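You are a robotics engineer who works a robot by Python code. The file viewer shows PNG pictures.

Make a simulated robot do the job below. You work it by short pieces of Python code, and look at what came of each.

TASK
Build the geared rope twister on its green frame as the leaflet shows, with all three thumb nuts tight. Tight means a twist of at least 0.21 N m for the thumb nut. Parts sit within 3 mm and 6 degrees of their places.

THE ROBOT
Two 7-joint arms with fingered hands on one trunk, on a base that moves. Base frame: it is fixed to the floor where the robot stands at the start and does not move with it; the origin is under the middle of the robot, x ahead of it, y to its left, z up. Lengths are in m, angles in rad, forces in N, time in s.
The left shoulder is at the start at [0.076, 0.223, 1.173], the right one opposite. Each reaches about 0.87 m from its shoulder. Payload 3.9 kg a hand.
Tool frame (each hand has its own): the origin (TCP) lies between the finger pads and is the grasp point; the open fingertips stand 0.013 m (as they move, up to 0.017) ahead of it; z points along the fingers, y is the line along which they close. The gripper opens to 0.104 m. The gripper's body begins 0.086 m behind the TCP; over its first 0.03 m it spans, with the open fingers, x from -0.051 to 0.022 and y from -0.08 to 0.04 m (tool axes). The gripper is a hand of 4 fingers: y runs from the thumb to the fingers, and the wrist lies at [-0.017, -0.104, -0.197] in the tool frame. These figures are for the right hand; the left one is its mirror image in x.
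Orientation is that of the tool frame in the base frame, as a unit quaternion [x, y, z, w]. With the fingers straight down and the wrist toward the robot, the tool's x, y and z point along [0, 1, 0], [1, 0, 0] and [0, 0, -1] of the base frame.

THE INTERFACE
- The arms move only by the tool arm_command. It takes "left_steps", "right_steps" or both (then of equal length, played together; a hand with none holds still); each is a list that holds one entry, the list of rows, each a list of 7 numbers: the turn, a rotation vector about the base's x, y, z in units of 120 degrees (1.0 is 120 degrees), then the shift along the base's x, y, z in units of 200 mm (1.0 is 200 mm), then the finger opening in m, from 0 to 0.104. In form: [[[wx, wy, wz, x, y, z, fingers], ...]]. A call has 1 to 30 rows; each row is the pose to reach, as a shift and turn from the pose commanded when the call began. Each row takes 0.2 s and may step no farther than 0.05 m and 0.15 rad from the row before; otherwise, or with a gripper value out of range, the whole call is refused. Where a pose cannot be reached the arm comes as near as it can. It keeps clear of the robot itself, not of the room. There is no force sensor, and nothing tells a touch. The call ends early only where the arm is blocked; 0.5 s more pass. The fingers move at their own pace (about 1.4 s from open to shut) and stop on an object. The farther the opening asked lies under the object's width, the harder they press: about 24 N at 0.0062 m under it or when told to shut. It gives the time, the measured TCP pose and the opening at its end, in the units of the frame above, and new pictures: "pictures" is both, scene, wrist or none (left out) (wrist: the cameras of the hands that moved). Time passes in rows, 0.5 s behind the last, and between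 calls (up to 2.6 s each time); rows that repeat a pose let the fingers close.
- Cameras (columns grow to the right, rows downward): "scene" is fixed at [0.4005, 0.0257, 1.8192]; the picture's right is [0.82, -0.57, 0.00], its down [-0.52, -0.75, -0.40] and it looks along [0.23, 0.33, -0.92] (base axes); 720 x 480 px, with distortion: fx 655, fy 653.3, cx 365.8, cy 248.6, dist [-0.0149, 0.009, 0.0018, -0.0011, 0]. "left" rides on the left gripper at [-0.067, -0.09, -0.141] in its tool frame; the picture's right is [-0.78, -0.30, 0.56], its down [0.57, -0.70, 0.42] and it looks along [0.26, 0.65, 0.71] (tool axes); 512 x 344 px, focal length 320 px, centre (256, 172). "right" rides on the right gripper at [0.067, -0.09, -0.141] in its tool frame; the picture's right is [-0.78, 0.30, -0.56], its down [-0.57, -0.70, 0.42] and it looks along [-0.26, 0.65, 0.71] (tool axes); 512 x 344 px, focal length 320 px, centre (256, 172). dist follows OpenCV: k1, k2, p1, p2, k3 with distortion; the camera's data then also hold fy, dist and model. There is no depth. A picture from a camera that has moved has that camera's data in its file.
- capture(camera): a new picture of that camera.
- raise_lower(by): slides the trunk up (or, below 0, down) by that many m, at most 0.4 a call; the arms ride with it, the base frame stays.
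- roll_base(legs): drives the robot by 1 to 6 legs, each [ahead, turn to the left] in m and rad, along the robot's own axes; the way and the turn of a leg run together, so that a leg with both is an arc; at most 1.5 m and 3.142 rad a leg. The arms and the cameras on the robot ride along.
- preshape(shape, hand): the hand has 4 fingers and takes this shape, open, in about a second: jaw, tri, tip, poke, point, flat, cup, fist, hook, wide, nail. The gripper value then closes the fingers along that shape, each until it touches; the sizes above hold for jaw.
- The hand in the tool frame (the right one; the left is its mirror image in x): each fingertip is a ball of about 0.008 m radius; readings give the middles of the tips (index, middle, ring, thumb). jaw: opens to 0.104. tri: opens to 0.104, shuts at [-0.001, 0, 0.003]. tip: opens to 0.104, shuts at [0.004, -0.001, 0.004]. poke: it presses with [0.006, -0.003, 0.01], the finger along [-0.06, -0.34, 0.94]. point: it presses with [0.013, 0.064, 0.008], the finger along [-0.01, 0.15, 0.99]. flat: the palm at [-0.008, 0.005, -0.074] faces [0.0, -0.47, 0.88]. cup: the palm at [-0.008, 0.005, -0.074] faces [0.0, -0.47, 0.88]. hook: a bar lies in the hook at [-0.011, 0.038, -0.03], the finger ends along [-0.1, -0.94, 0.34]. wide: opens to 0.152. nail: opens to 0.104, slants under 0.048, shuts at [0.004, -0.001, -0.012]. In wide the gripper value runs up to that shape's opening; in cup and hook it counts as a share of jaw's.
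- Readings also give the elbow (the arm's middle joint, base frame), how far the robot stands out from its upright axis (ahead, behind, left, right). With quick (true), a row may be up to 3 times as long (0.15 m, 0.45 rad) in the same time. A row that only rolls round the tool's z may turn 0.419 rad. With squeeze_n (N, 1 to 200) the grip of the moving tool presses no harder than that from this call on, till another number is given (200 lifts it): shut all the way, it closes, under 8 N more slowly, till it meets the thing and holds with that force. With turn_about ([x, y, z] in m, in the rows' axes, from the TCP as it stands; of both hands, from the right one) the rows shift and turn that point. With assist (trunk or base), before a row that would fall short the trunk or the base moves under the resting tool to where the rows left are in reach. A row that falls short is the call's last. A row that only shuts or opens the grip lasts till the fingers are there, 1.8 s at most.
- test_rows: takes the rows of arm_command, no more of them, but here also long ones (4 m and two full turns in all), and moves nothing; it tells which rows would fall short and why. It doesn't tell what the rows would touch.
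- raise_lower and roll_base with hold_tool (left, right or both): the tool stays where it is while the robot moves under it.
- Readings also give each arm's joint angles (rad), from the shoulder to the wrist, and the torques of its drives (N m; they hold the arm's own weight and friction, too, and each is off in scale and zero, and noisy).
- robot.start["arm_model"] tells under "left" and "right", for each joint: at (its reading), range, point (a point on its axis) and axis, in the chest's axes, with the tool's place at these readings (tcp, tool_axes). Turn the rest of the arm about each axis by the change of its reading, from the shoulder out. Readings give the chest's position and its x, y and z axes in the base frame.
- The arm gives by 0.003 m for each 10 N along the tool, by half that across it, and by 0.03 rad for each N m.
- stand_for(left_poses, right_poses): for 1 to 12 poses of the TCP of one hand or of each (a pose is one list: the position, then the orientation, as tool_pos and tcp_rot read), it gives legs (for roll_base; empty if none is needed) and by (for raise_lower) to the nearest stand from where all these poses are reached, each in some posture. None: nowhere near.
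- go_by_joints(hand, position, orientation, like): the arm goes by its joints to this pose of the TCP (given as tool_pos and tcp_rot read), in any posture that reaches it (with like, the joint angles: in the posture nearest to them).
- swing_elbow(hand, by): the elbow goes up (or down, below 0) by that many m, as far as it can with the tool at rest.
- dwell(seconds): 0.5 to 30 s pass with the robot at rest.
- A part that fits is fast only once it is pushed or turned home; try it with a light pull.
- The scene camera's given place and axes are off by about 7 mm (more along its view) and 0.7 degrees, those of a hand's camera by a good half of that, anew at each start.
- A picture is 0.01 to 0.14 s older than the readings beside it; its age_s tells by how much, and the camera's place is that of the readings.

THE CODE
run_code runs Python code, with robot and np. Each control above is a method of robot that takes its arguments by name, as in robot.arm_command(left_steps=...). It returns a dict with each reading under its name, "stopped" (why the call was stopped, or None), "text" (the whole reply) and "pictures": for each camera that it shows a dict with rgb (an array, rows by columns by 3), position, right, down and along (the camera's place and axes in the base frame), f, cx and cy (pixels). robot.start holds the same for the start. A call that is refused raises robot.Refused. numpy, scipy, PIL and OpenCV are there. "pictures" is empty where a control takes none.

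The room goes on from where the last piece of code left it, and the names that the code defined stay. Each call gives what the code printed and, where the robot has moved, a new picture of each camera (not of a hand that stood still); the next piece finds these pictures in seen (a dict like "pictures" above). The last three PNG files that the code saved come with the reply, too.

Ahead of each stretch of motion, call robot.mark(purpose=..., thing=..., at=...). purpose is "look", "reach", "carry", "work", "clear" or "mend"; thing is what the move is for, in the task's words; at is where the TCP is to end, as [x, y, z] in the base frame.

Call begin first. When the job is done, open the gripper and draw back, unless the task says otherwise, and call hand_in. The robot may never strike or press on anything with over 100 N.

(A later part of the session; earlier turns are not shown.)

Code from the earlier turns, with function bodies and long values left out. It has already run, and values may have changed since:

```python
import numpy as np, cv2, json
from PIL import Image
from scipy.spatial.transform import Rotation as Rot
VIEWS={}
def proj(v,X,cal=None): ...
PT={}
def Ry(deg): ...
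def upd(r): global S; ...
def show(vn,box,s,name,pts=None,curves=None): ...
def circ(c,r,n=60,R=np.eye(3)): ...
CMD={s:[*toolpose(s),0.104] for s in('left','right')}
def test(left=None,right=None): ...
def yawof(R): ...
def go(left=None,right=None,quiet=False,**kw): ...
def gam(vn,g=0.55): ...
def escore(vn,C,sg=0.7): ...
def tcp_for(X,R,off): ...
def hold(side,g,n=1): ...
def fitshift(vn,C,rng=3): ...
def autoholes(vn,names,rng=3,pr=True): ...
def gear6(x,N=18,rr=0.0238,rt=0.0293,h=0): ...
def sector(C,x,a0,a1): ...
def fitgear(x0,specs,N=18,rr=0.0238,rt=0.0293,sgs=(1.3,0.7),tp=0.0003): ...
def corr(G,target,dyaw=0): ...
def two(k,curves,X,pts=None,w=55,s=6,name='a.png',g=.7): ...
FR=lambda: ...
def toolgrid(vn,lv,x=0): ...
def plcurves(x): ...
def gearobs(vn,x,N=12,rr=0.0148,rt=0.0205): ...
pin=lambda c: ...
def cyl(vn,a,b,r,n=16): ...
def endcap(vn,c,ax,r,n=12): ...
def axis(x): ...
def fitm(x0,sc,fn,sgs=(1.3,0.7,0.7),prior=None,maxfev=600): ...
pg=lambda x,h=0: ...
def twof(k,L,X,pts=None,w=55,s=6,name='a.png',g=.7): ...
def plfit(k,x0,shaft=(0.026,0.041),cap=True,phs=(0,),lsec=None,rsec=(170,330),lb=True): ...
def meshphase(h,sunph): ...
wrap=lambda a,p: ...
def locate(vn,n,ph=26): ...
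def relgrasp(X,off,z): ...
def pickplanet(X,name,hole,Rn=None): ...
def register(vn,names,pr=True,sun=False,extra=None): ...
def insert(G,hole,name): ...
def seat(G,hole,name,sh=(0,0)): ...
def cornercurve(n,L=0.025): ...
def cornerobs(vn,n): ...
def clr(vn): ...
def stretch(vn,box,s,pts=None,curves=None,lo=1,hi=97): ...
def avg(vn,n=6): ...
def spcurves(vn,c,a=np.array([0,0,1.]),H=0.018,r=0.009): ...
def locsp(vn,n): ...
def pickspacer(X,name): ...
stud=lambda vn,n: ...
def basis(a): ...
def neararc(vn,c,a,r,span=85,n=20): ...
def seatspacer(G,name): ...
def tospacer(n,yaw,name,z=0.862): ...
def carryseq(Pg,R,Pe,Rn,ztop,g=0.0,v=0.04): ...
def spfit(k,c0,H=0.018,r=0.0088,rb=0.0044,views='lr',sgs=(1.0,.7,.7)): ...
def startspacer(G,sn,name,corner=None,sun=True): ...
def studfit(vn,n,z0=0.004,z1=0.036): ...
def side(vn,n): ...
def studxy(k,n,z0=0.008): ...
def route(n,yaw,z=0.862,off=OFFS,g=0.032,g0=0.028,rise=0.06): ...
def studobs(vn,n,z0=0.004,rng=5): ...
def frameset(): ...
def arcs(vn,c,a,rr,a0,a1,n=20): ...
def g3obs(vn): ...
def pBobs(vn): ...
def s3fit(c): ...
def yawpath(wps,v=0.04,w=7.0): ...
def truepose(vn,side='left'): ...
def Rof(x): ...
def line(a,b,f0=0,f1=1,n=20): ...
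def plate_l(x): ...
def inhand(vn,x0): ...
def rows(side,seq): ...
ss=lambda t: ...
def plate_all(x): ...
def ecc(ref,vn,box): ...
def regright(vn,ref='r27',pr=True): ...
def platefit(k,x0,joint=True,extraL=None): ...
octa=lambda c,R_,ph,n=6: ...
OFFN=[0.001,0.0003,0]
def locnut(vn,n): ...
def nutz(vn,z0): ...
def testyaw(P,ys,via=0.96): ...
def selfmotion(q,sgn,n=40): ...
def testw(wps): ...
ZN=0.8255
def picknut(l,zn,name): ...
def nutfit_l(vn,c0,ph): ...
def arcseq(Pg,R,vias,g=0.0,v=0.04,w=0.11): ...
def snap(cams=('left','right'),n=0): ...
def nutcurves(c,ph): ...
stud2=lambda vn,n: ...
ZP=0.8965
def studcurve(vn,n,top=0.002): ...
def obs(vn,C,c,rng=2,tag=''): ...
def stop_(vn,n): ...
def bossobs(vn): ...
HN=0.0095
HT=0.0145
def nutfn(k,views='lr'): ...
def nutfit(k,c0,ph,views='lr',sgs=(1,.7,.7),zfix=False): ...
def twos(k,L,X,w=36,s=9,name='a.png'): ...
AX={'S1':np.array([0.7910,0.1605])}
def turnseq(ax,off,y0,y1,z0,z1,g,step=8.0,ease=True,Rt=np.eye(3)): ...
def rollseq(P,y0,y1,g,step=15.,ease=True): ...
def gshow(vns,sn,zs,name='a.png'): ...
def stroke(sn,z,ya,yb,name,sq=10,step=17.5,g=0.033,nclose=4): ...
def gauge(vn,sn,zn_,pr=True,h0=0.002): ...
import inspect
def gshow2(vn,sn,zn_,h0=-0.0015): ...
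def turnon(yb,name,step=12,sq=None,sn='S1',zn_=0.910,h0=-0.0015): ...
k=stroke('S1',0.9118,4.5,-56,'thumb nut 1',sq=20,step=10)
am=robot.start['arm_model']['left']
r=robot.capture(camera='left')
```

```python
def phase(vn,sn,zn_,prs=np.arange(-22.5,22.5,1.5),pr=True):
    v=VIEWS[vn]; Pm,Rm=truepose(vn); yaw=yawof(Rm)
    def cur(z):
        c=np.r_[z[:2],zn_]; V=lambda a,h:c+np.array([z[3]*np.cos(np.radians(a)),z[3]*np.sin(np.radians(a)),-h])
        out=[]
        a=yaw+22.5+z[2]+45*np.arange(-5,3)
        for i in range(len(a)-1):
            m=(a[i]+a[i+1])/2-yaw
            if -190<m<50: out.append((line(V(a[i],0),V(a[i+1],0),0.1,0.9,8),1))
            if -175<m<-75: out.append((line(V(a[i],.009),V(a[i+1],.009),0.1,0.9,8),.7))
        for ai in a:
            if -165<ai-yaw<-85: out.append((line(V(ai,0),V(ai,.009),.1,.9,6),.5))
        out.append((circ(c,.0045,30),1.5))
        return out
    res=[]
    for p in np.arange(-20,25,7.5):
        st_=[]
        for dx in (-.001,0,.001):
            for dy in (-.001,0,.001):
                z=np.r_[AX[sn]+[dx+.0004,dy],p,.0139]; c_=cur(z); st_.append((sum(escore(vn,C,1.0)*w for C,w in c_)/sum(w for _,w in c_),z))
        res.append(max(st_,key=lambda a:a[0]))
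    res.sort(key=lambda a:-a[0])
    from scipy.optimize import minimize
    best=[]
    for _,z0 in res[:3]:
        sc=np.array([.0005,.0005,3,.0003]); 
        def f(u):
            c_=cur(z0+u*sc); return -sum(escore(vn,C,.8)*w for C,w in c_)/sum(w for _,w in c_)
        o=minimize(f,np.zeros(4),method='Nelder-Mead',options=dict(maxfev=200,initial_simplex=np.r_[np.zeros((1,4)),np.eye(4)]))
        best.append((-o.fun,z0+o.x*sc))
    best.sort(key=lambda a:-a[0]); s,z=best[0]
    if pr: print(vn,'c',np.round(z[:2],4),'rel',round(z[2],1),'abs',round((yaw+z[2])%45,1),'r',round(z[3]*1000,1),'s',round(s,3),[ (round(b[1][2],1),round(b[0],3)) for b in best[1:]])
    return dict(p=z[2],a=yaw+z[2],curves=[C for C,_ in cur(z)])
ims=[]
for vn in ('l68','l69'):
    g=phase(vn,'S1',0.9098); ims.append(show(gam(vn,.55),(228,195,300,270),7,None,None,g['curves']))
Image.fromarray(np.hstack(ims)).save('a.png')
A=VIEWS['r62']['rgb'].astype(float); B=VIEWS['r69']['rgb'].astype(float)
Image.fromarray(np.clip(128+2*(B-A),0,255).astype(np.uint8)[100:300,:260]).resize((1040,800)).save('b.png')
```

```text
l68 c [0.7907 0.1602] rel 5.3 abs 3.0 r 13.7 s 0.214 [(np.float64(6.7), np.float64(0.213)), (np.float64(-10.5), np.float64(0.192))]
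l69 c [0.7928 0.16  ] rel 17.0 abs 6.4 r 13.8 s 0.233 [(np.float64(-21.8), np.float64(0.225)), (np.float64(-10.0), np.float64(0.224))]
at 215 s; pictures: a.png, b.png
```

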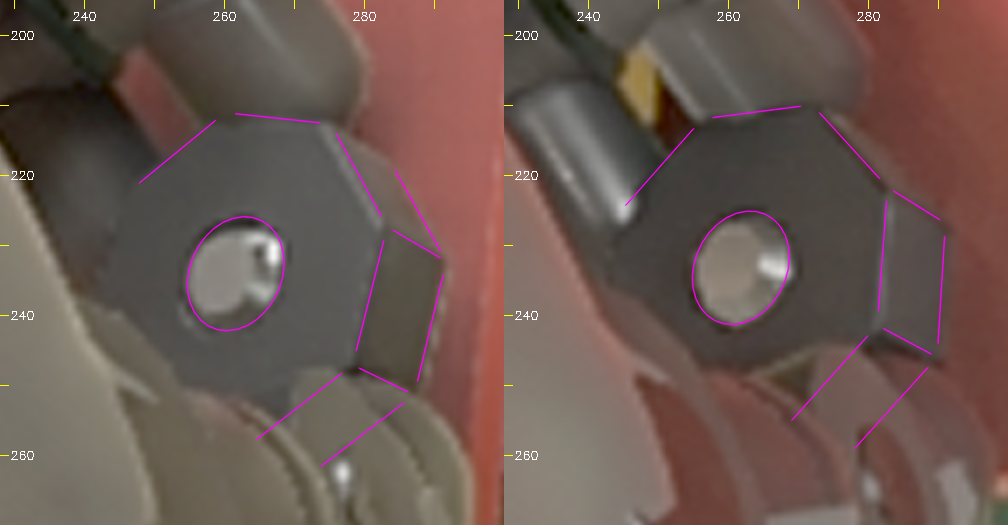

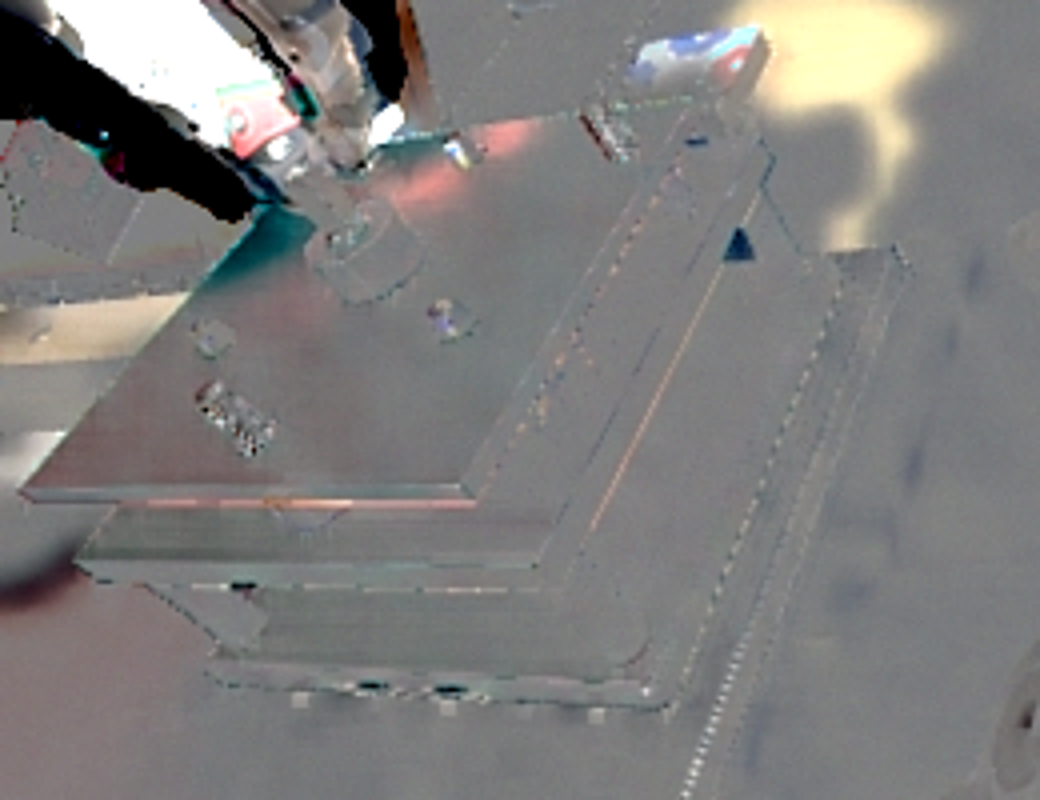

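```python
def tight(yb,name,sn,zn_,sq=None,step=6):
    P=CMD['left'][0]; y=yawof(CMD['left'][1]); y=y-360 if y>100 else y
    robot.mark(purpose='work',thing=name,at=P.tolist())
    go(rollseq(P,y,yb,0.0,step),**({'squeeze_n':sq} if sq else {})); k=snap(n=3); return k,pshow(k,sn,zn_)
def pshow(k,sn,zn_):
    vn='l%d'%k; g=phase(vn,sn,zn_)
    Image.fromarray(np.hstack([show(gam(vn,.55),(228,195,300,270),7,None,None,g['curves']),show(gam(vn,.55),(228,195,300,270),7,None)])).save('a.png'); return g
k,g=tight(-74,'thumb nut 1','S1',0.9098,sq=30)
```

```text
left P [0.7906 0.1605 0.9117] err mm [-0.4  0.1 -0.1] rot err deg [-0.27  0.31  0.21] yaw -73.8 gap 0.0174
  q [0.944, 1.04, -0.874, 1.635, 1.74, -1.091, -0.656] tq [19.16, 6.9, 14.04, 1.23, -0.34, 1.02, -0.28]
  tips [[-0.0086, 0.0159, 0.004], [0.0114, 0.0149, 0.0027], [0.0302, -0.0036, -0.0646], [-0.003, -0.018, 0.0019]]
views 70
l70 c [0.7927 0.1603] rel -21.4 abs 39.8 r 14.1 s 0.236 [(np.float64(20.2), np.float64(0.232)), (np.float64(-12.8), np.float64(0.23))]
at 216 s; pictures: scene, left, a.png
```

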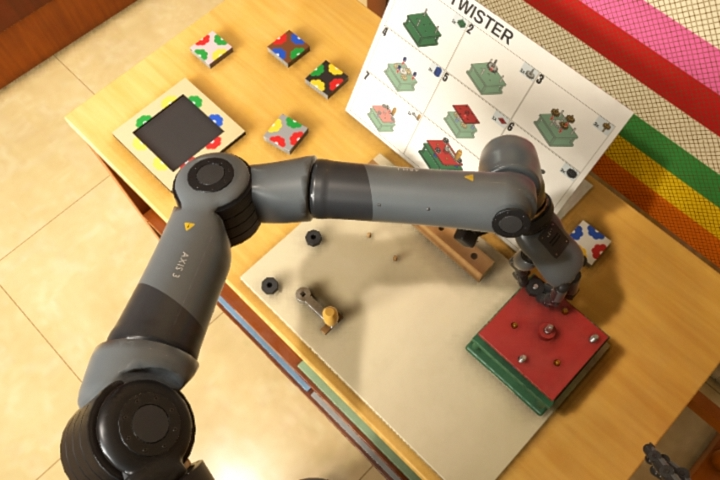

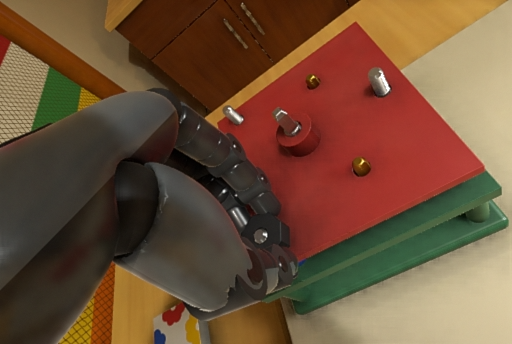

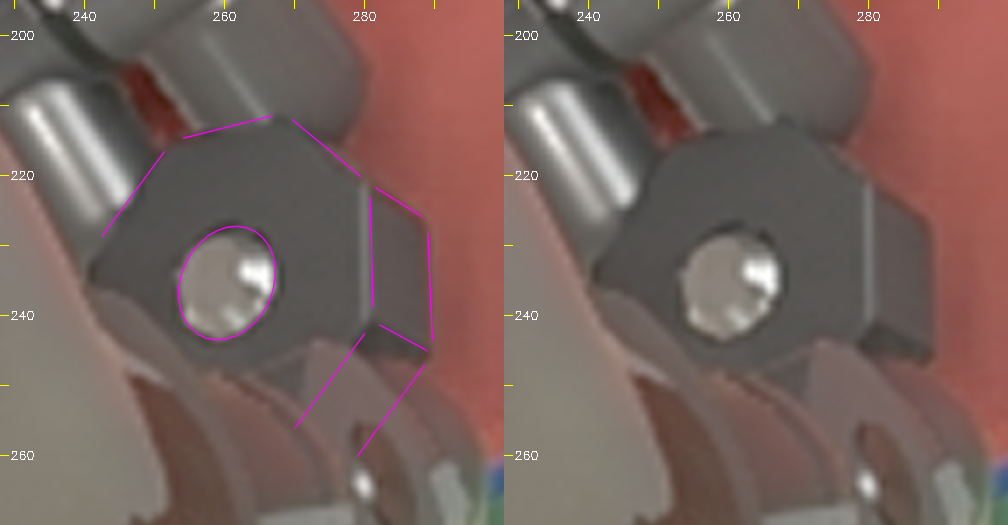

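```python
k,g=tight(-94,'thumb nut 1','S1',0.9098)
```

```text
left P [0.7889 0.161  0.9126] err mm [-2.1  0.6  0.8] rot err deg [-0.22  0.24  0.91] yaw -93.1 gap 0.0176
  q [1.004, 0.923, -0.846, 1.436, 1.864, -1.326, -1.047] tq [21.35, 5.74, 13.49, 1.59, -0.16, 1.28, -0.46]
  tips [[-0.0086, 0.0159, 0.004], [0.0114, 0.0149, 0.0027], [0.0302, -0.0036, -0.0646], [-0.003, -0.018, 0.0019]]
views 71
l71 c [0.7908 0.1597] rel -16.3 abs 25.5 r 13.8 s 0.22 [(np.float64(-14.5), np.float64(0.219)), (np.float64(19.0), np.float64(0.21))]
at 217 s; pictures: scene, left, a.png
```

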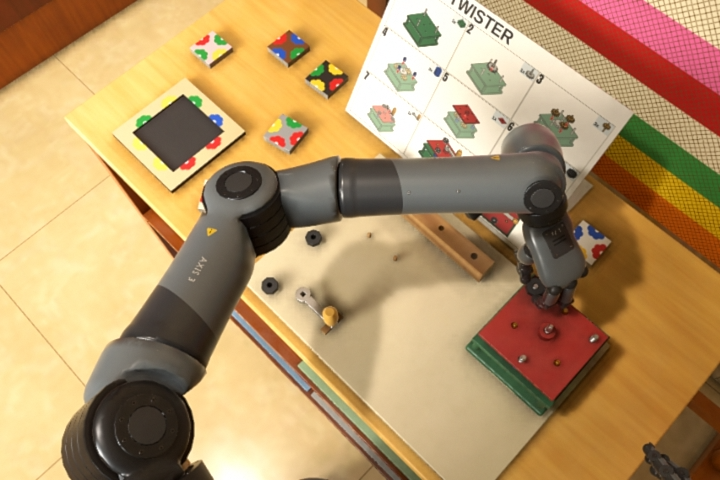

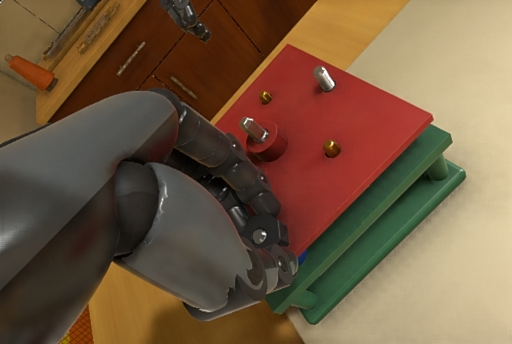

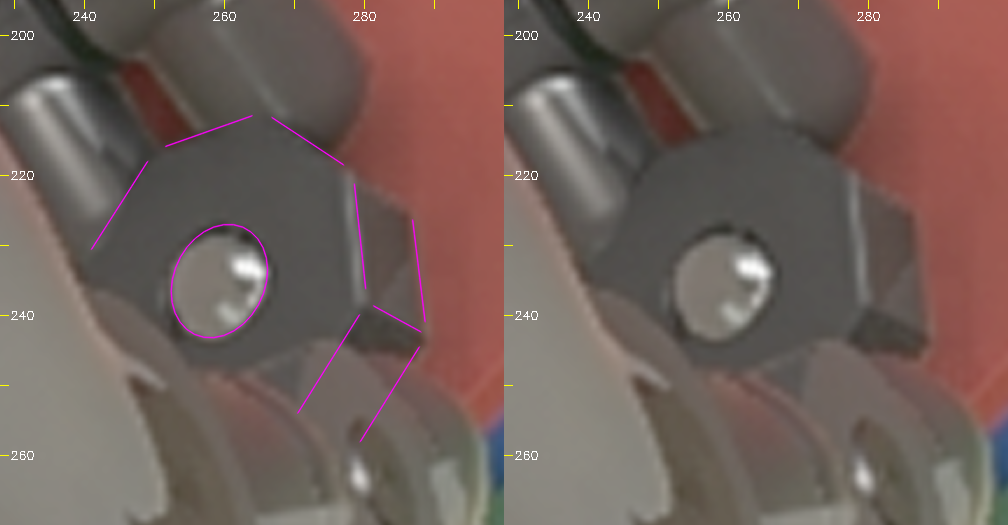

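```python
amL=robot.start['arm_model']['left']
def fk(q):
    R=np.eye(3); t=np.zeros(3); out=[]
    for i in range(7):
        a=R@np.array(amL['axis'][i]); p=R@np.array(amL['point'][i])+t
        Rj=Rot.from_rotvec(a/np.linalg.norm(a)*(q[i]-amL['at'][i])).as_matrix()
        R=Rj@R; t=Rj@(t-p)+p; out.append((a,p,R.copy()))
    return out,R@np.array(amL['tcp'])+t
def greg(q):
    J,tcp=fk(q); g=np.array([0,0,9.81]); Y=np.zeros((7,21))
    for l in range(7):
        for c in range(3):
            w=J[l][2][:,c]
            for j in range(l+1): Y[j,3*l+c]=J[j][0]@np.cross(w,g)
    return Y
def jac(q):
    J,tcp=fk(q); return np.array([np.r_[np.cross(a,tcp-p),a] for a,p,_ in J])
D=[(vn,np.array(v['S']['left_joint angles']),np.array(v['S']['left_joint torques'])) for vn,v in VIEWS.items() if vn[0]=='l' and 'S' in v and vn[1:].isdigit()]
print(len(D))
fit=[d for d in D if int(d[0][1:])<=67]
GW={}
for j in range(7):
    A=np.array([np.r_[greg(q)[j],1] for _,q,_ in fit]); b=np.array([t[j] for _,_,t in fit])
    w=np.linalg.solve(A.T@A+1e-2*np.eye(22),A.T@b); GW[j]=w; print(j,'rms',np.round(np.std(A@w-b),3))
def resid(q,t): 
    Y=greg(q); return np.array([t[j]-np.r_[Y[j],1]@GW[j] for j in range(7)])
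for vn,q,t in D[-16:]: print(vn,np.round(resid(q,t),2))
print(np.round(jac(D[-1][1]),3))
```

```text
70
0 rms 0.925
1 rms 0.49
2 rms 0.888
3 rms 0.261
4 rms 0.198
5 rms 0.228
6 rms 0.042
l56 [-1.09 -0.82 -0.59  0.19 -0.12  0.29 -0.09]
l57 [ 0.1   0.5   1.07  0.06  0.1  -0.18 -0.  ]
l58 [ 0.65  1.4  -0.   -0.14 -0.3   0.15 -0.08]
l59 [ 0.73 -0.61  0.13  0.34  0.18  0.24 -0.1 ]
l60 [ 0.42  0.23 -0.32  0.17 -0.04 -0.18 -0.02]
l61 [-0.2   0.81  1.41 -0.53 -0.25  0.21 -0.03]
l62 [ 1.44 -0.33  1.4  -0.16  0.09  0.66 -0.06]
l63 [-0.18 -1.07  0.82  0.52  0.45  0.44 -0.1 ]
l64 [ 0.14 -0.09 -0.13 -0.11 -0.03 -0.04  0.02]
l65 [-0.63  0.32 -0.95 -0.04 -0.13 -0.42  0.03]
l66 [-0.23 -0.39  0.08  0.27  0.06  0.56 -0.11]
l67 [ 0.59  0.79  0.26 -0.41 -0.26  0.21 -0.09]
l68 [ 0.13  0.35  0.22  0.13 -0.16  0.35 -0.12]
l69 [ 0.   -2.59 -0.98  0.99  0.4  -0.13 -0.09]
l70 [ 0.28 -1.02  0.15  0.16  0.11  0.02 -0.22]
l71 [ 1.08 -1.64  0.54  0.29  0.03  0.54 -0.4 ]
[[ 0.251 -0.16   0.516  0.    -0.955 -0.296]
 [ 0.115  0.566  0.099  0.537 -0.249  0.806]
 [ 0.2   -0.057  0.399 -0.685 -0.686  0.244]
 [-0.174 -0.306  0.099 -0.076 -0.266 -0.961]
 [-0.138 -0.186  0.046 -0.81   0.578 -0.097]
 [ 0.184 -0.117  0.04  -0.535 -0.661  0.526]
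 [-0.035 -0.011  0.01   0.037  0.604  0.796]]
at 217 s; pictures: none, as the robot has not moved
```

```python
print(OFFN, ZN)
Ph,seq=route('n2',-57.8,z=0.862,off=OFFN,g=0.038,g0=0.033,rise=0.045)
seq=hold('left',0.033,2)+seq
print(len(seq),Ph); 
for p,R,g in seq: print(np.round(p,3),round(yawof(R),1),g)
test(seq)
```

```text
[0.001, 0.0003, 0] 0.8255
16 [0.5799 0.4443 0.862 ]
[0.791 0.16  0.912] -94.0 0.033
[0.791 0.16  0.912] -94.0 0.033
[0.79  0.162 0.933] -94.0 0.033
[0.783 0.171 0.957] -94.0 0.038
[0.767 0.193 0.974] -93.2 0.038
[0.745 0.222 0.979] -90.3 0.038
[0.723 0.251 0.979] -87.3 0.038
[0.702 0.28  0.975] -82.3 0.038
[0.68  0.309 0.967] -77.0 0.038
[0.659 0.338 0.958] -71.6 0.038
[0.637 0.367 0.95 ] -66.2 0.038
[0.617 0.395 0.94 ] -60.8 0.038
[0.598 0.42  0.922] -57.8 0.038
[0.586 0.437 0.898] -57.8 0.038
[0.581 0.443 0.876] -57.8 0.038
[0.58  0.444 0.862] -57.8 0.038
every row is in reach
left fingertips at the last pose, as now bent (base frame): [[0.582, 0.427, 0.858], [0.598, 0.438, 0.859], [0.604, 0.464, 0.926], [0.568, 0.458, 0.86]]
at 217 s; pictures: scene
```

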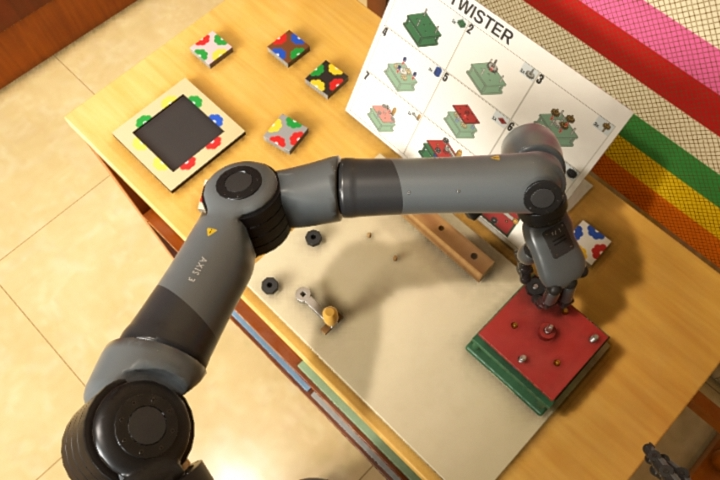

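```python
robot.mark(purpose='reach',thing='thumb nut 2',at=[0.58,0.4443,0.8258])
go(seq,squeeze_n=14); k=snap(('left','right'),n=2); zn=locnut('l%d'%k,'n2')
v=VIEWS['r%d'%k]; Image.fromarray(np.array(show(gam('r%d'%k,.7),(40,110,130,180),10,None))).save('b.png')
```

```text
left P [0.5803 0.4434 0.8617] err mm [ 0.4 -0.9 -0.3] rot err deg [ 0.14 -0.08  0.07] yaw -57.7 gap 0.038
  q [0.354, 2.014, -0.878, 1.913, 2.674, -0.731, -1.47] tq [7.59, 14.67, 10.36, -1.89, -0.08, 0.16, -0.02]
  tips [[-0.0098, 0.027, 0.0034], [0.0112, 0.027, 0.004], [0.0301, -0.0072, -0.0536], [-0.0004, -0.0282, 0.0031]]
views 72
n2 [ 0.5827  0.4449 11.4107] [1.8031 0.3053 1.6647] 0.32859394576293155
at 222 s; pictures: scene, left, a.png, b.png
```

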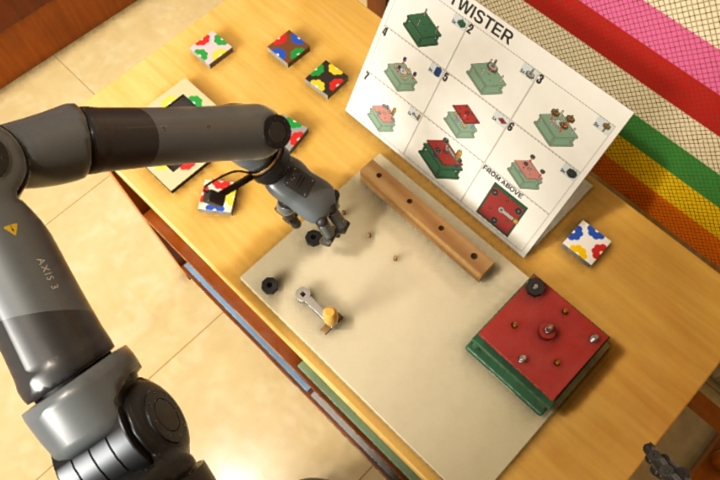

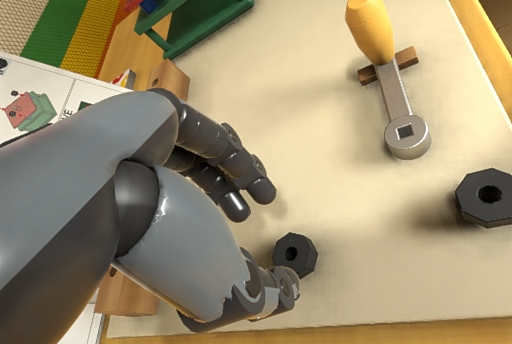

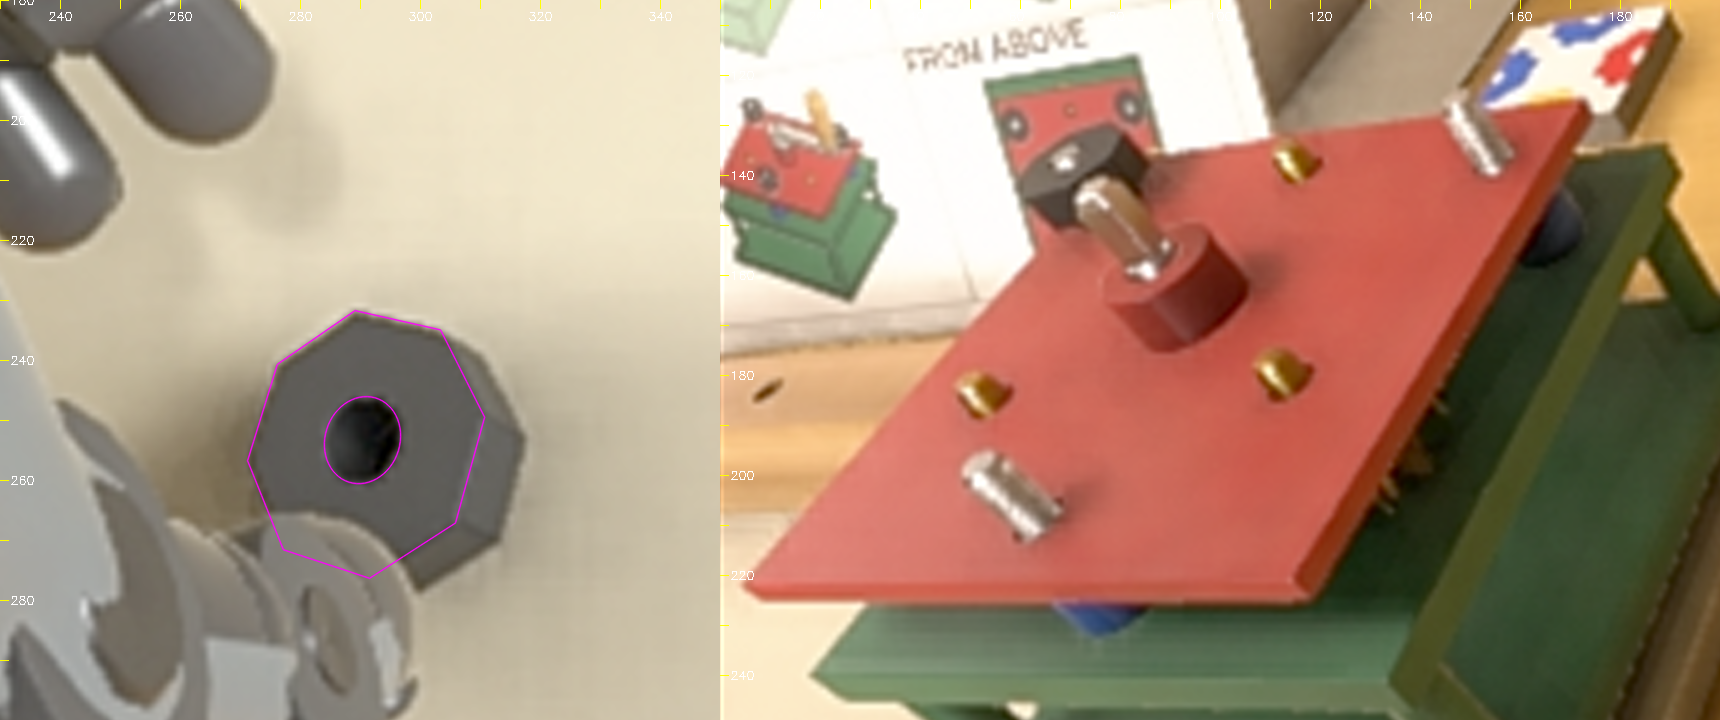

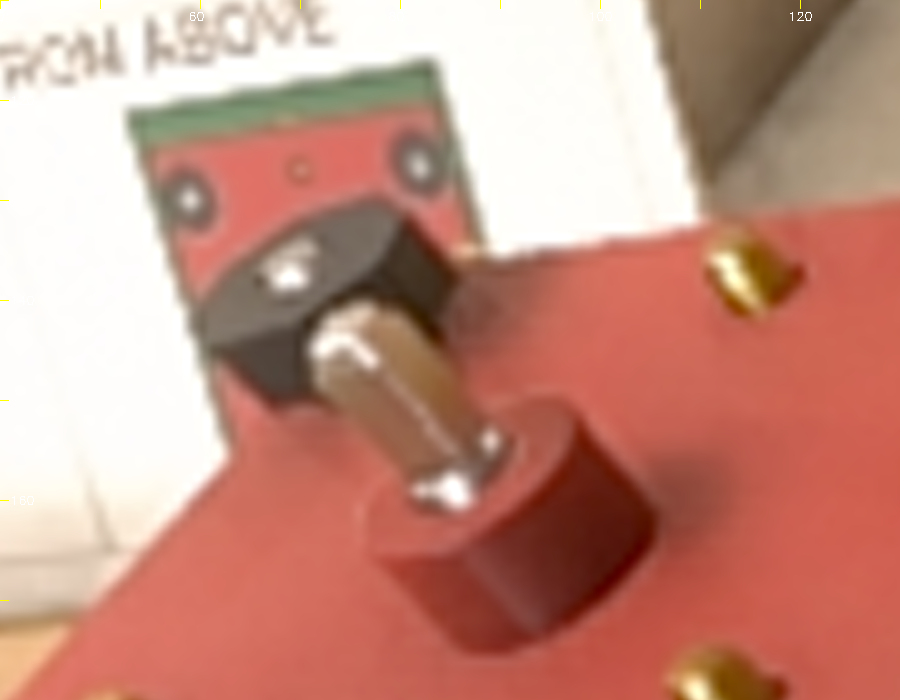

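```python
Pg,R,k=picknut('l72',zn,'thumb nut 2')
vn='l%d'%k
Image.fromarray(np.array(show(gam(vn,.6),(220,185,310,275),7,None))).save('a.png')
```

```text
left P [0.5809 0.4465 0.8258] err mm [0.5 0.7 0. ] rot err deg [ 0.25 -0.05  0.07] yaw -57.7 gap 0.038
  q [0.33, 1.923, -0.897, 1.869, 2.615, -0.696, -1.482] tq [7.71, 15.89, 10.17, -1.28, -0.05, 0.13, -0.05]
  tips [[-0.0098, 0.027, 0.0034], [0.0112, 0.027, 0.004], [0.0301, -0.0072, -0.0536], [-0.0004, -0.0282, 0.0031]]
left P [0.5809 0.4461 0.826 ] err mm [0.5 0.3 0.2] rot err deg [ 0.14 -0.08  0.07] yaw -57.7 gap 0.0187
  q [0.33, 1.923, -0.897, 1.869, 2.616, -0.695, -1.48] tq [8.07, 15.47, 10.21, -1.41, -0.05, 0.02, -0.05]
  tips [[-0.008, 0.0164, 0.0035], [0.0119, 0.0167, 0.004], [0.0305, -0.0071, -0.0604], [0.0002, -0.0202, 0.0022]]
views 73
at 225 s; pictures: scene, left, a.png
```

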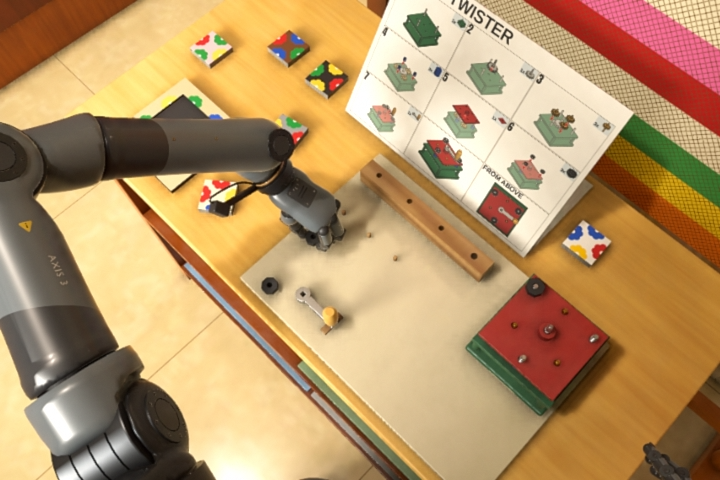

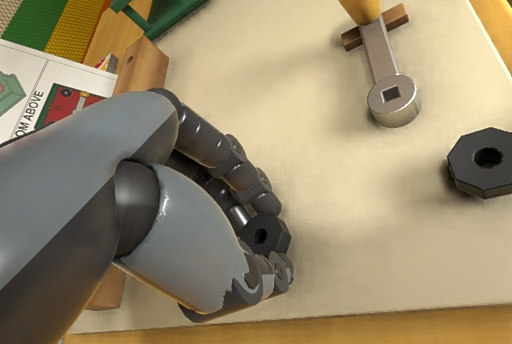

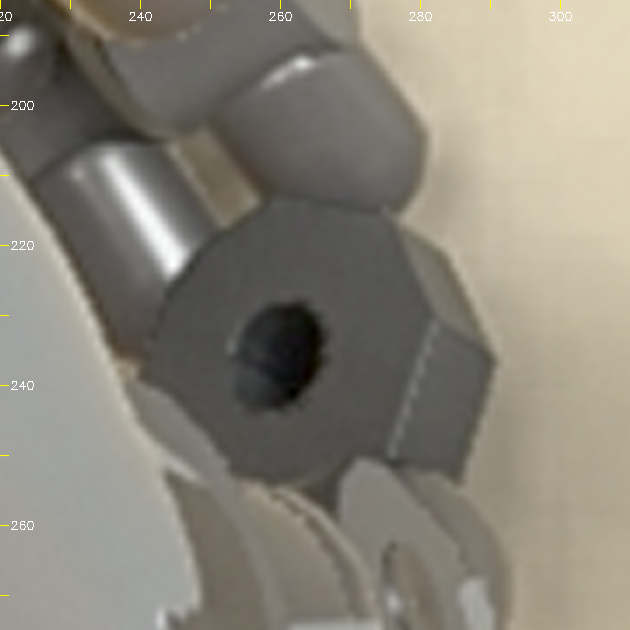

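```python
AX['S2']=PT['S2'][:2]+[-.0007,-.0003]; AX['S3']=PT['S3'][:2]+[-.0007,-.0003]
for ya in (65,50):
  for yb in (-115,-130,-145):
    print(ya,yb,end=' '); testw([((0.581,0.446,0.86),-57.8),((0.66,0.37,0.94),-50),((0.74,0.27,0.97),-25),((0.80,0.12,0.97),ya-25),((*AX['S2'],0.93),ya),((*AX['S2'],0.914),ya),((*AX['S2'],0.914),-30),((*AX['S2'],0.914),yb),((*AX['S2'],0.914),-30),((*AX['S2'],0.914),ya)])
# own IK: for each yaw, best joint margin over elbow postures
ch=np.array(S['chest position']) if 'chest position' in S else None; print(ch)
lo,hi=np.array(amL['range']).T
TA=np.array(amL['tool_axes']).T
def fkw(q):
    J,t=fk(q); return t+ch,J[-1][2]@TA
print(fkw(S['left_joint angles'])[0],S['left_tool_pos'])
```

```text
65 -115 every row is in reach
65 -130 every row is in reach
65 -145 left hand would fall short: row 8 (row 8: the arm is stretched; short by 0.001 m and 0.105 rad; another posture of the arm reaches the last pose; with assist the robot lo
50 -115 every row is in reach
50 -130 every row is in reach
50 -145 left hand would fall short: row 8 (row 8: the arm is stretched; short by 0.002 m and 0.105 rad; another posture of the arm reaches the last pose; with assist the robot lo
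[ 0.1805 -0.0002  1.1654]
[0.5807 0.4463 0.8254] [0.5809, 0.4461, 0.826]
at 225 s; pictures: scene
```

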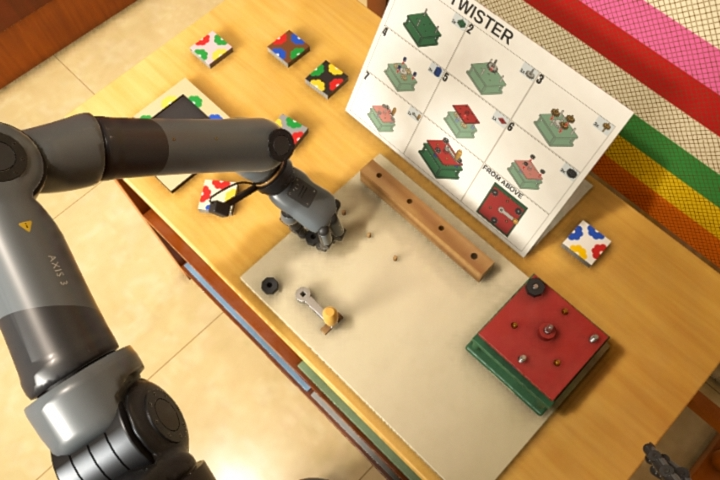

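```python
for ya,yb in ((95,-130),(90,-135),(80,-135)):
    print(ya,yb,end=' '); testw([((0.581,0.446,0.86),-57.8),((0.66,0.37,0.94),-50),((0.74,0.27,0.97),-25),((0.80,0.12,0.97),ya-35),((*AX['S2'],0.93),ya),((*AX['S2'],0.914),ya),((*AX['S2'],0.914),-30),((*AX['S2'],0.914),yb),((*AX['S2'],0.914),-30),((*AX['S2'],0.914),ya)])
print(VIEWS['r72']['position'])
g=gauge.__wrapped__ if hasattr(gauge,'__wrapped__') else None
# nut in the tool frame from the hand camera
vn='l73'; Pm,Rm=truepose(vn)
AX['tmp']=(Pm+Rm@np.array(OFFN))[:2]; gg=phase(vn,'tmp',0.8255); print(Pm, yawof(Rm))
```

```text
95 -130 every row is in reach
90 -135 every row is in reach
80 -135 every row is in reach
[ 0.6264 -0.1925  1.0533]
l73 c [0.5816 0.4475] rel 2.8 abs 35.0 r 14.1 s 0.262 [(np.float64(14.4), np.float64(0.252)), (np.float64(-10.4), np.float64(0.248))]
[0.5812 0.4465 0.8261] -57.75950949754666
at 225 s; pictures: scene
```

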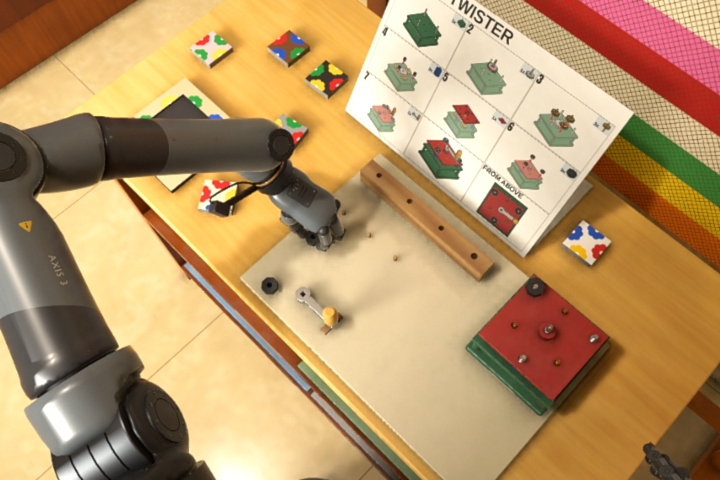

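```python
off2=Rm.T@(np.r_[0.5816,0.4475,0.8255]-Pm); print(off2)
off2=np.array([0.0007,-0.0002,0.0005])
Pe=tcp_for([*PT['S2'][:2],0.9265],Ry(95),off2)
seq=arcseq(Pg,R,[((0.60,0.425,0.89),-48),((0.675,0.35,0.945),-20),((0.75,0.25,0.975),15),((0.80,0.13,0.975),60),(Pe+[0,0.004,0.035],92),(Pe+[0,0,0.015],95),(Pe,95)],v=0.042,w=0.135)
print(len(seq))
for p,R_,g in seq: print(np.round(p,3),round(yawof(R_),1),g)
test(seq)
```

```text
[ 0.0008 -0.0006  0.0006]
26
[0.58  0.446 0.83 ] -57.8 0.0
[0.58  0.446 0.838] -57.8 0.0
[0.58  0.446 0.852] -57.8 0.0
[0.589 0.437 0.868] -54.5 0.0
[0.603 0.422 0.888] -47.2 0.0
[0.622 0.403 0.906] -39.9 0.0
[0.641 0.384 0.92 ] -32.7 0.0
[0.66  0.364 0.934] -25.4 0.0
[0.678 0.344 0.945] -18.1 0.0
[0.695 0.324 0.953] -10.8 0.0
[0.71  0.303 0.959] -3.5 0.0
[0.726 0.282 0.965] 3.8 0.0
[0.741 0.261 0.971] 11.1 0.0
[0.753 0.241 0.974] 18.4 0.0
[0.762 0.222 0.975] 25.6 0.0
[0.77  0.202 0.975] 32.9 0.0
[0.778 0.183 0.975] 40.2 0.0
[0.786 0.163 0.975] 47.5 0.0
[0.794 0.144 0.975] 54.8 0.0
[0.8   0.126 0.974] 62.1 0.0
[0.804 0.109 0.971] 69.4 0.0
[0.807 0.093 0.968] 76.7 0.0
[0.81  0.077 0.965] 83.9 0.0
[0.812 0.064 0.957] 91.2 0.0
[0.813 0.057 0.942] 95.0 0.0
[0.813 0.055 0.927] 95.0 0.0
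every row is in reach
left fingertips at the last pose, as now bent (base frame): [[0.821, 0.072, 0.923], [0.802, 0.07, 0.923], [0.785, 0.046, 0.987], [0.816, 0.035, 0.925]]
at 225 s; pictures: scene
```

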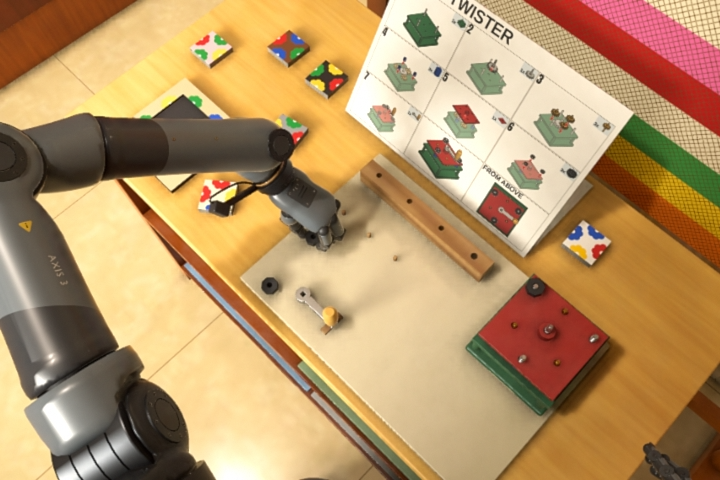

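```python
seq=seq[:-1]+[(Pe+[0,0.0003,0.005],Ry(95),0.0),(Pe,Ry(95),0.0)]
robot.mark(purpose='carry',thing='thumb nut 2',at=Pe.tolist())
go(seq); k=snap(n=3)
l,r='l%d'%k,'r%d'%k
regright(r)
X=np.r_[PT['S2'][:2],0.92]
twos(k,[(l,C,1) for C in nutcurves(np.r_[PT['S2'][:2],0.926],95+22.5+2.8)]+[(r,C,1) for C in nutcurves(np.r_[PT['S2'][:2],0.926],95+22.5+2.8)+[circ(PT['S2'],0.003)]],X)
```

```text
left P [0.8142 0.0543 0.9273] err mm [ 0.7 -1.   0.3] rot err deg [-0.11 -0.12 -0.07] yaw 94.9 gap 0.0173
  q [1.662, 0.333, -1.676, 1.101, 1.571, -1.843, 2.697] tq [20.75, 7.16, 9.13, -1.6, -0.82, -0.59, -0.03]
  tips [[-0.008, 0.0164, 0.0035], [0.01, 0.0145, 0.0036], [0.03, -0.0032, -0.065], [-0.0002, -0.0186, 0.0031]]
views 74
g4 [ 0.54 -0.45] 0.93; g3 [ 0.44 -0.49] 0.84; g2 [ 0.27 -0.29] 0.84; [-1.3  0.   1.2  0.1  0.5 -0.9]
at 232 s; pictures: scene, left, a.png
```

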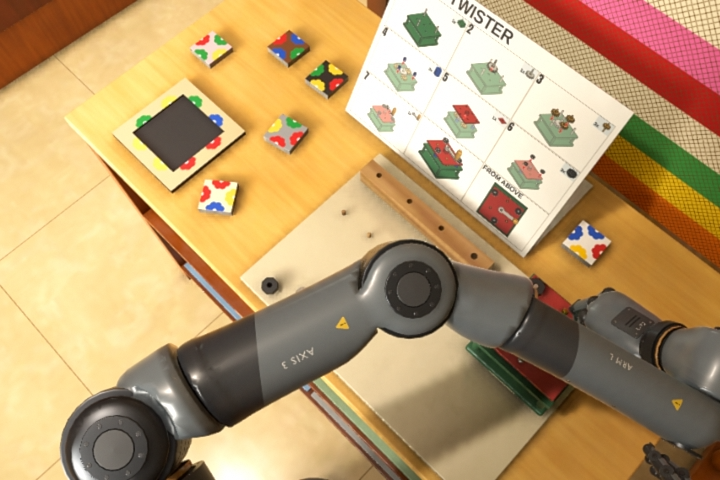

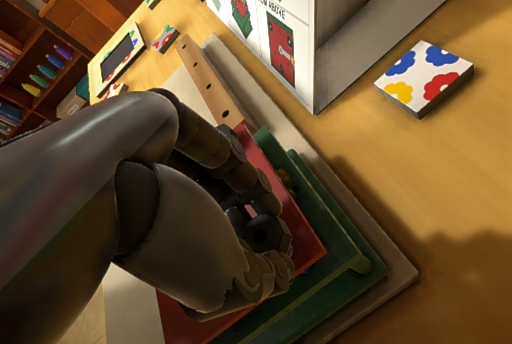

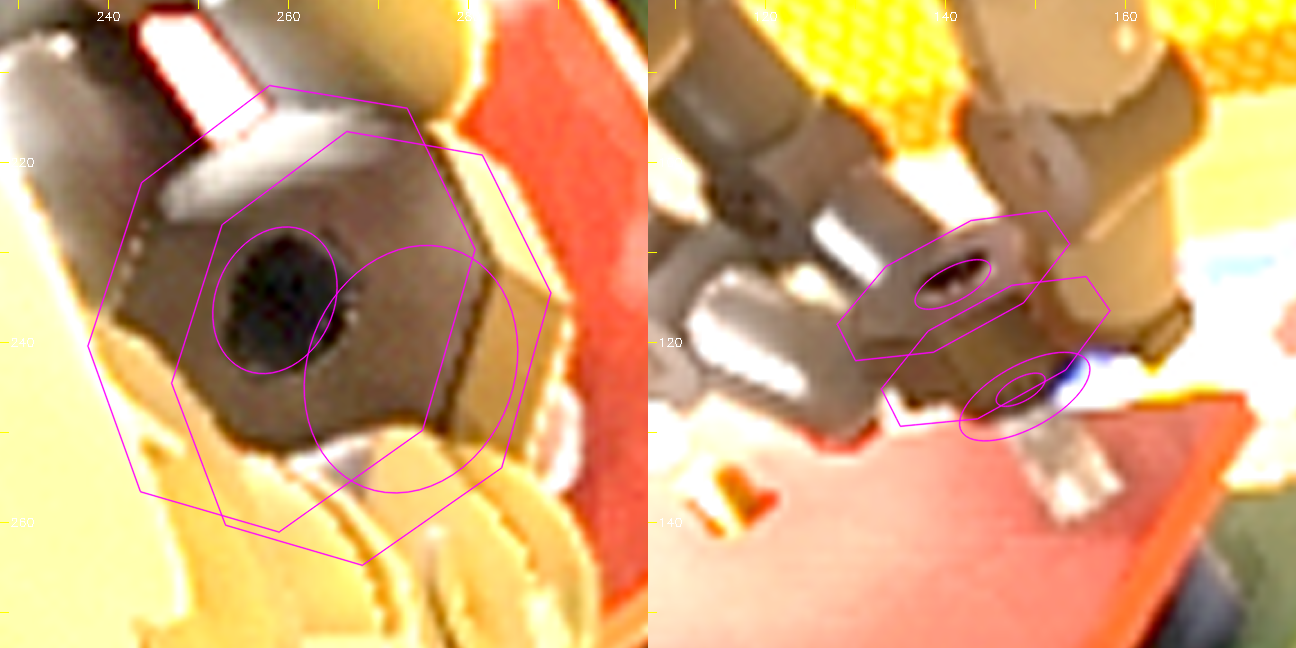

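```python
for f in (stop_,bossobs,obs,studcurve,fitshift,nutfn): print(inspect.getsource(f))
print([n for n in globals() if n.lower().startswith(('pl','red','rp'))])
Image.fromarray(np.array(show(gam(l,.5),(200,100,420,344),4,None))).save('a.png')
```

```text
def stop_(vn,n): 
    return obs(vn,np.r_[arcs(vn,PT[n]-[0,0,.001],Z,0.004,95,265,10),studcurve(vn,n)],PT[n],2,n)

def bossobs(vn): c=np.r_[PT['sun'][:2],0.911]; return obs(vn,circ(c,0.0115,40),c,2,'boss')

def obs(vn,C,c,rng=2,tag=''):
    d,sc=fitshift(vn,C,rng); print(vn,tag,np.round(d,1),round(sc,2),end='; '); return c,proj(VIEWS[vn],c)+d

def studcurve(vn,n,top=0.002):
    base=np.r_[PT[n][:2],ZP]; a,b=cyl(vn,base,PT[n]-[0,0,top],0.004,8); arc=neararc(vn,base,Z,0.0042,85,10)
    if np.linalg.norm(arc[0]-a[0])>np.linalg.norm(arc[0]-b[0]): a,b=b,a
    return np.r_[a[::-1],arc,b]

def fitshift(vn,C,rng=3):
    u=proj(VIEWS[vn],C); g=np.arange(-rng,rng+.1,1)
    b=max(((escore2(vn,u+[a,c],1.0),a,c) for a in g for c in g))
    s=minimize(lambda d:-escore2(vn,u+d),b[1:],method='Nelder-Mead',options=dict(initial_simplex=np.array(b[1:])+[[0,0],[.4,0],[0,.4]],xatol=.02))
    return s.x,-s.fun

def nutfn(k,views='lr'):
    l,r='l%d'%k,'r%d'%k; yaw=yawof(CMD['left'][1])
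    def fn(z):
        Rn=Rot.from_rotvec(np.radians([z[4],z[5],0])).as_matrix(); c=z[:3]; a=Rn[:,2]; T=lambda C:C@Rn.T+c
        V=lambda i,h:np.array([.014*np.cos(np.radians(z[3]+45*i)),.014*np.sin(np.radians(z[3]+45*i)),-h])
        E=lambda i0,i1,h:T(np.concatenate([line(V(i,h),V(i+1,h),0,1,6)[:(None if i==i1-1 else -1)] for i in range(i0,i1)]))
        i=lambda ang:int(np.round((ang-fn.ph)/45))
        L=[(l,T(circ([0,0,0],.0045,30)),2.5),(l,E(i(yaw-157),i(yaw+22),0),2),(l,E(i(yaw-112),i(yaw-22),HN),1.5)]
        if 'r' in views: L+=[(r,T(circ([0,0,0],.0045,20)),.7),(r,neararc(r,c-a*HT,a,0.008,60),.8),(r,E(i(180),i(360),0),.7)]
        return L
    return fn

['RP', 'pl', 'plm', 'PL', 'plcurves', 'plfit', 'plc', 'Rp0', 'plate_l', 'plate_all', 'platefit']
at 232 s; pictures: a.png
```

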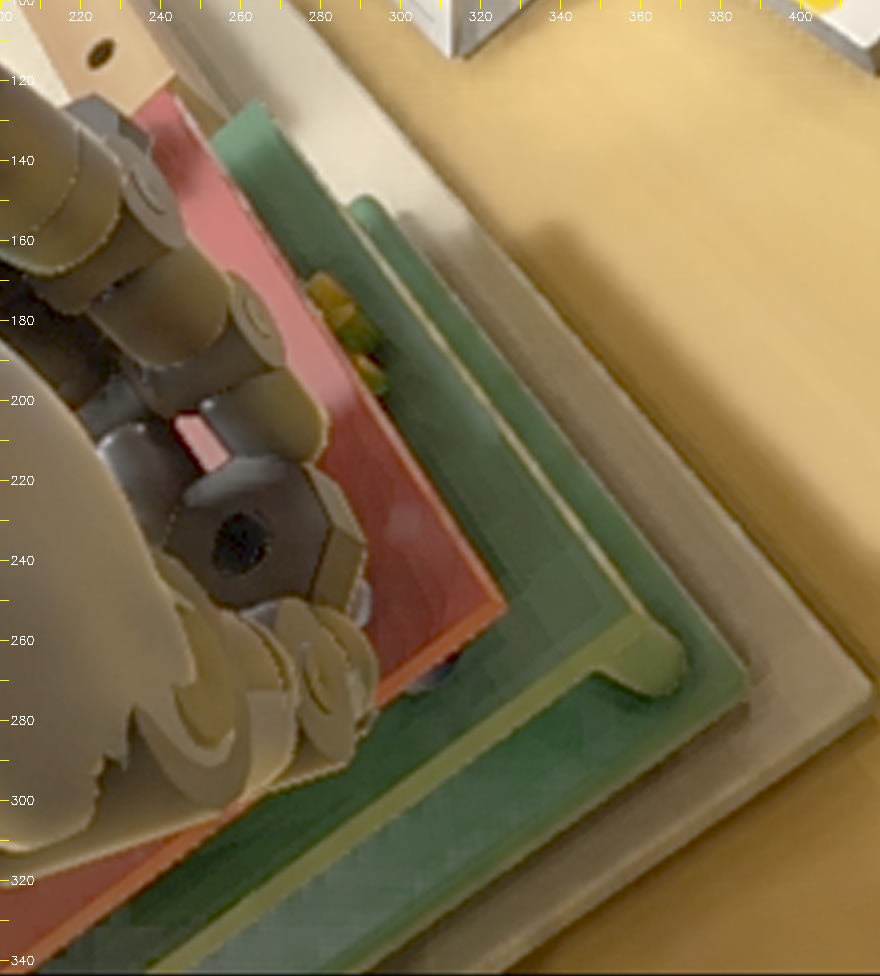

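```python
print(ZP, HT, HN)
v=VIEWS[l]
e1=line(PT['g2'],PT['g1'],0.02,0.6,20); e2=line(PT['g2'],PT['g3'],0.02,0.55,20)
print(proj(v,PT['g2']),proj(v,PT['g1']))
cs=[e1,e2,studcurve(l,'S2')]
Image.fromarray(np.array(show(gam(l,.5),(270,215,380,290),10,None,None,cs))).save('a.png')
Image.fromarray(np.array(show(gam(r,.7),(120,95,180,150),14,None,None,[studcurve(r,'S2')]))).save('b.png')
```

```text
0.8965 0.0145 0.0095
[357.6139 250.9832] [264.3654 123.8798]
at 232 s; pictures: a.png, b.png
```

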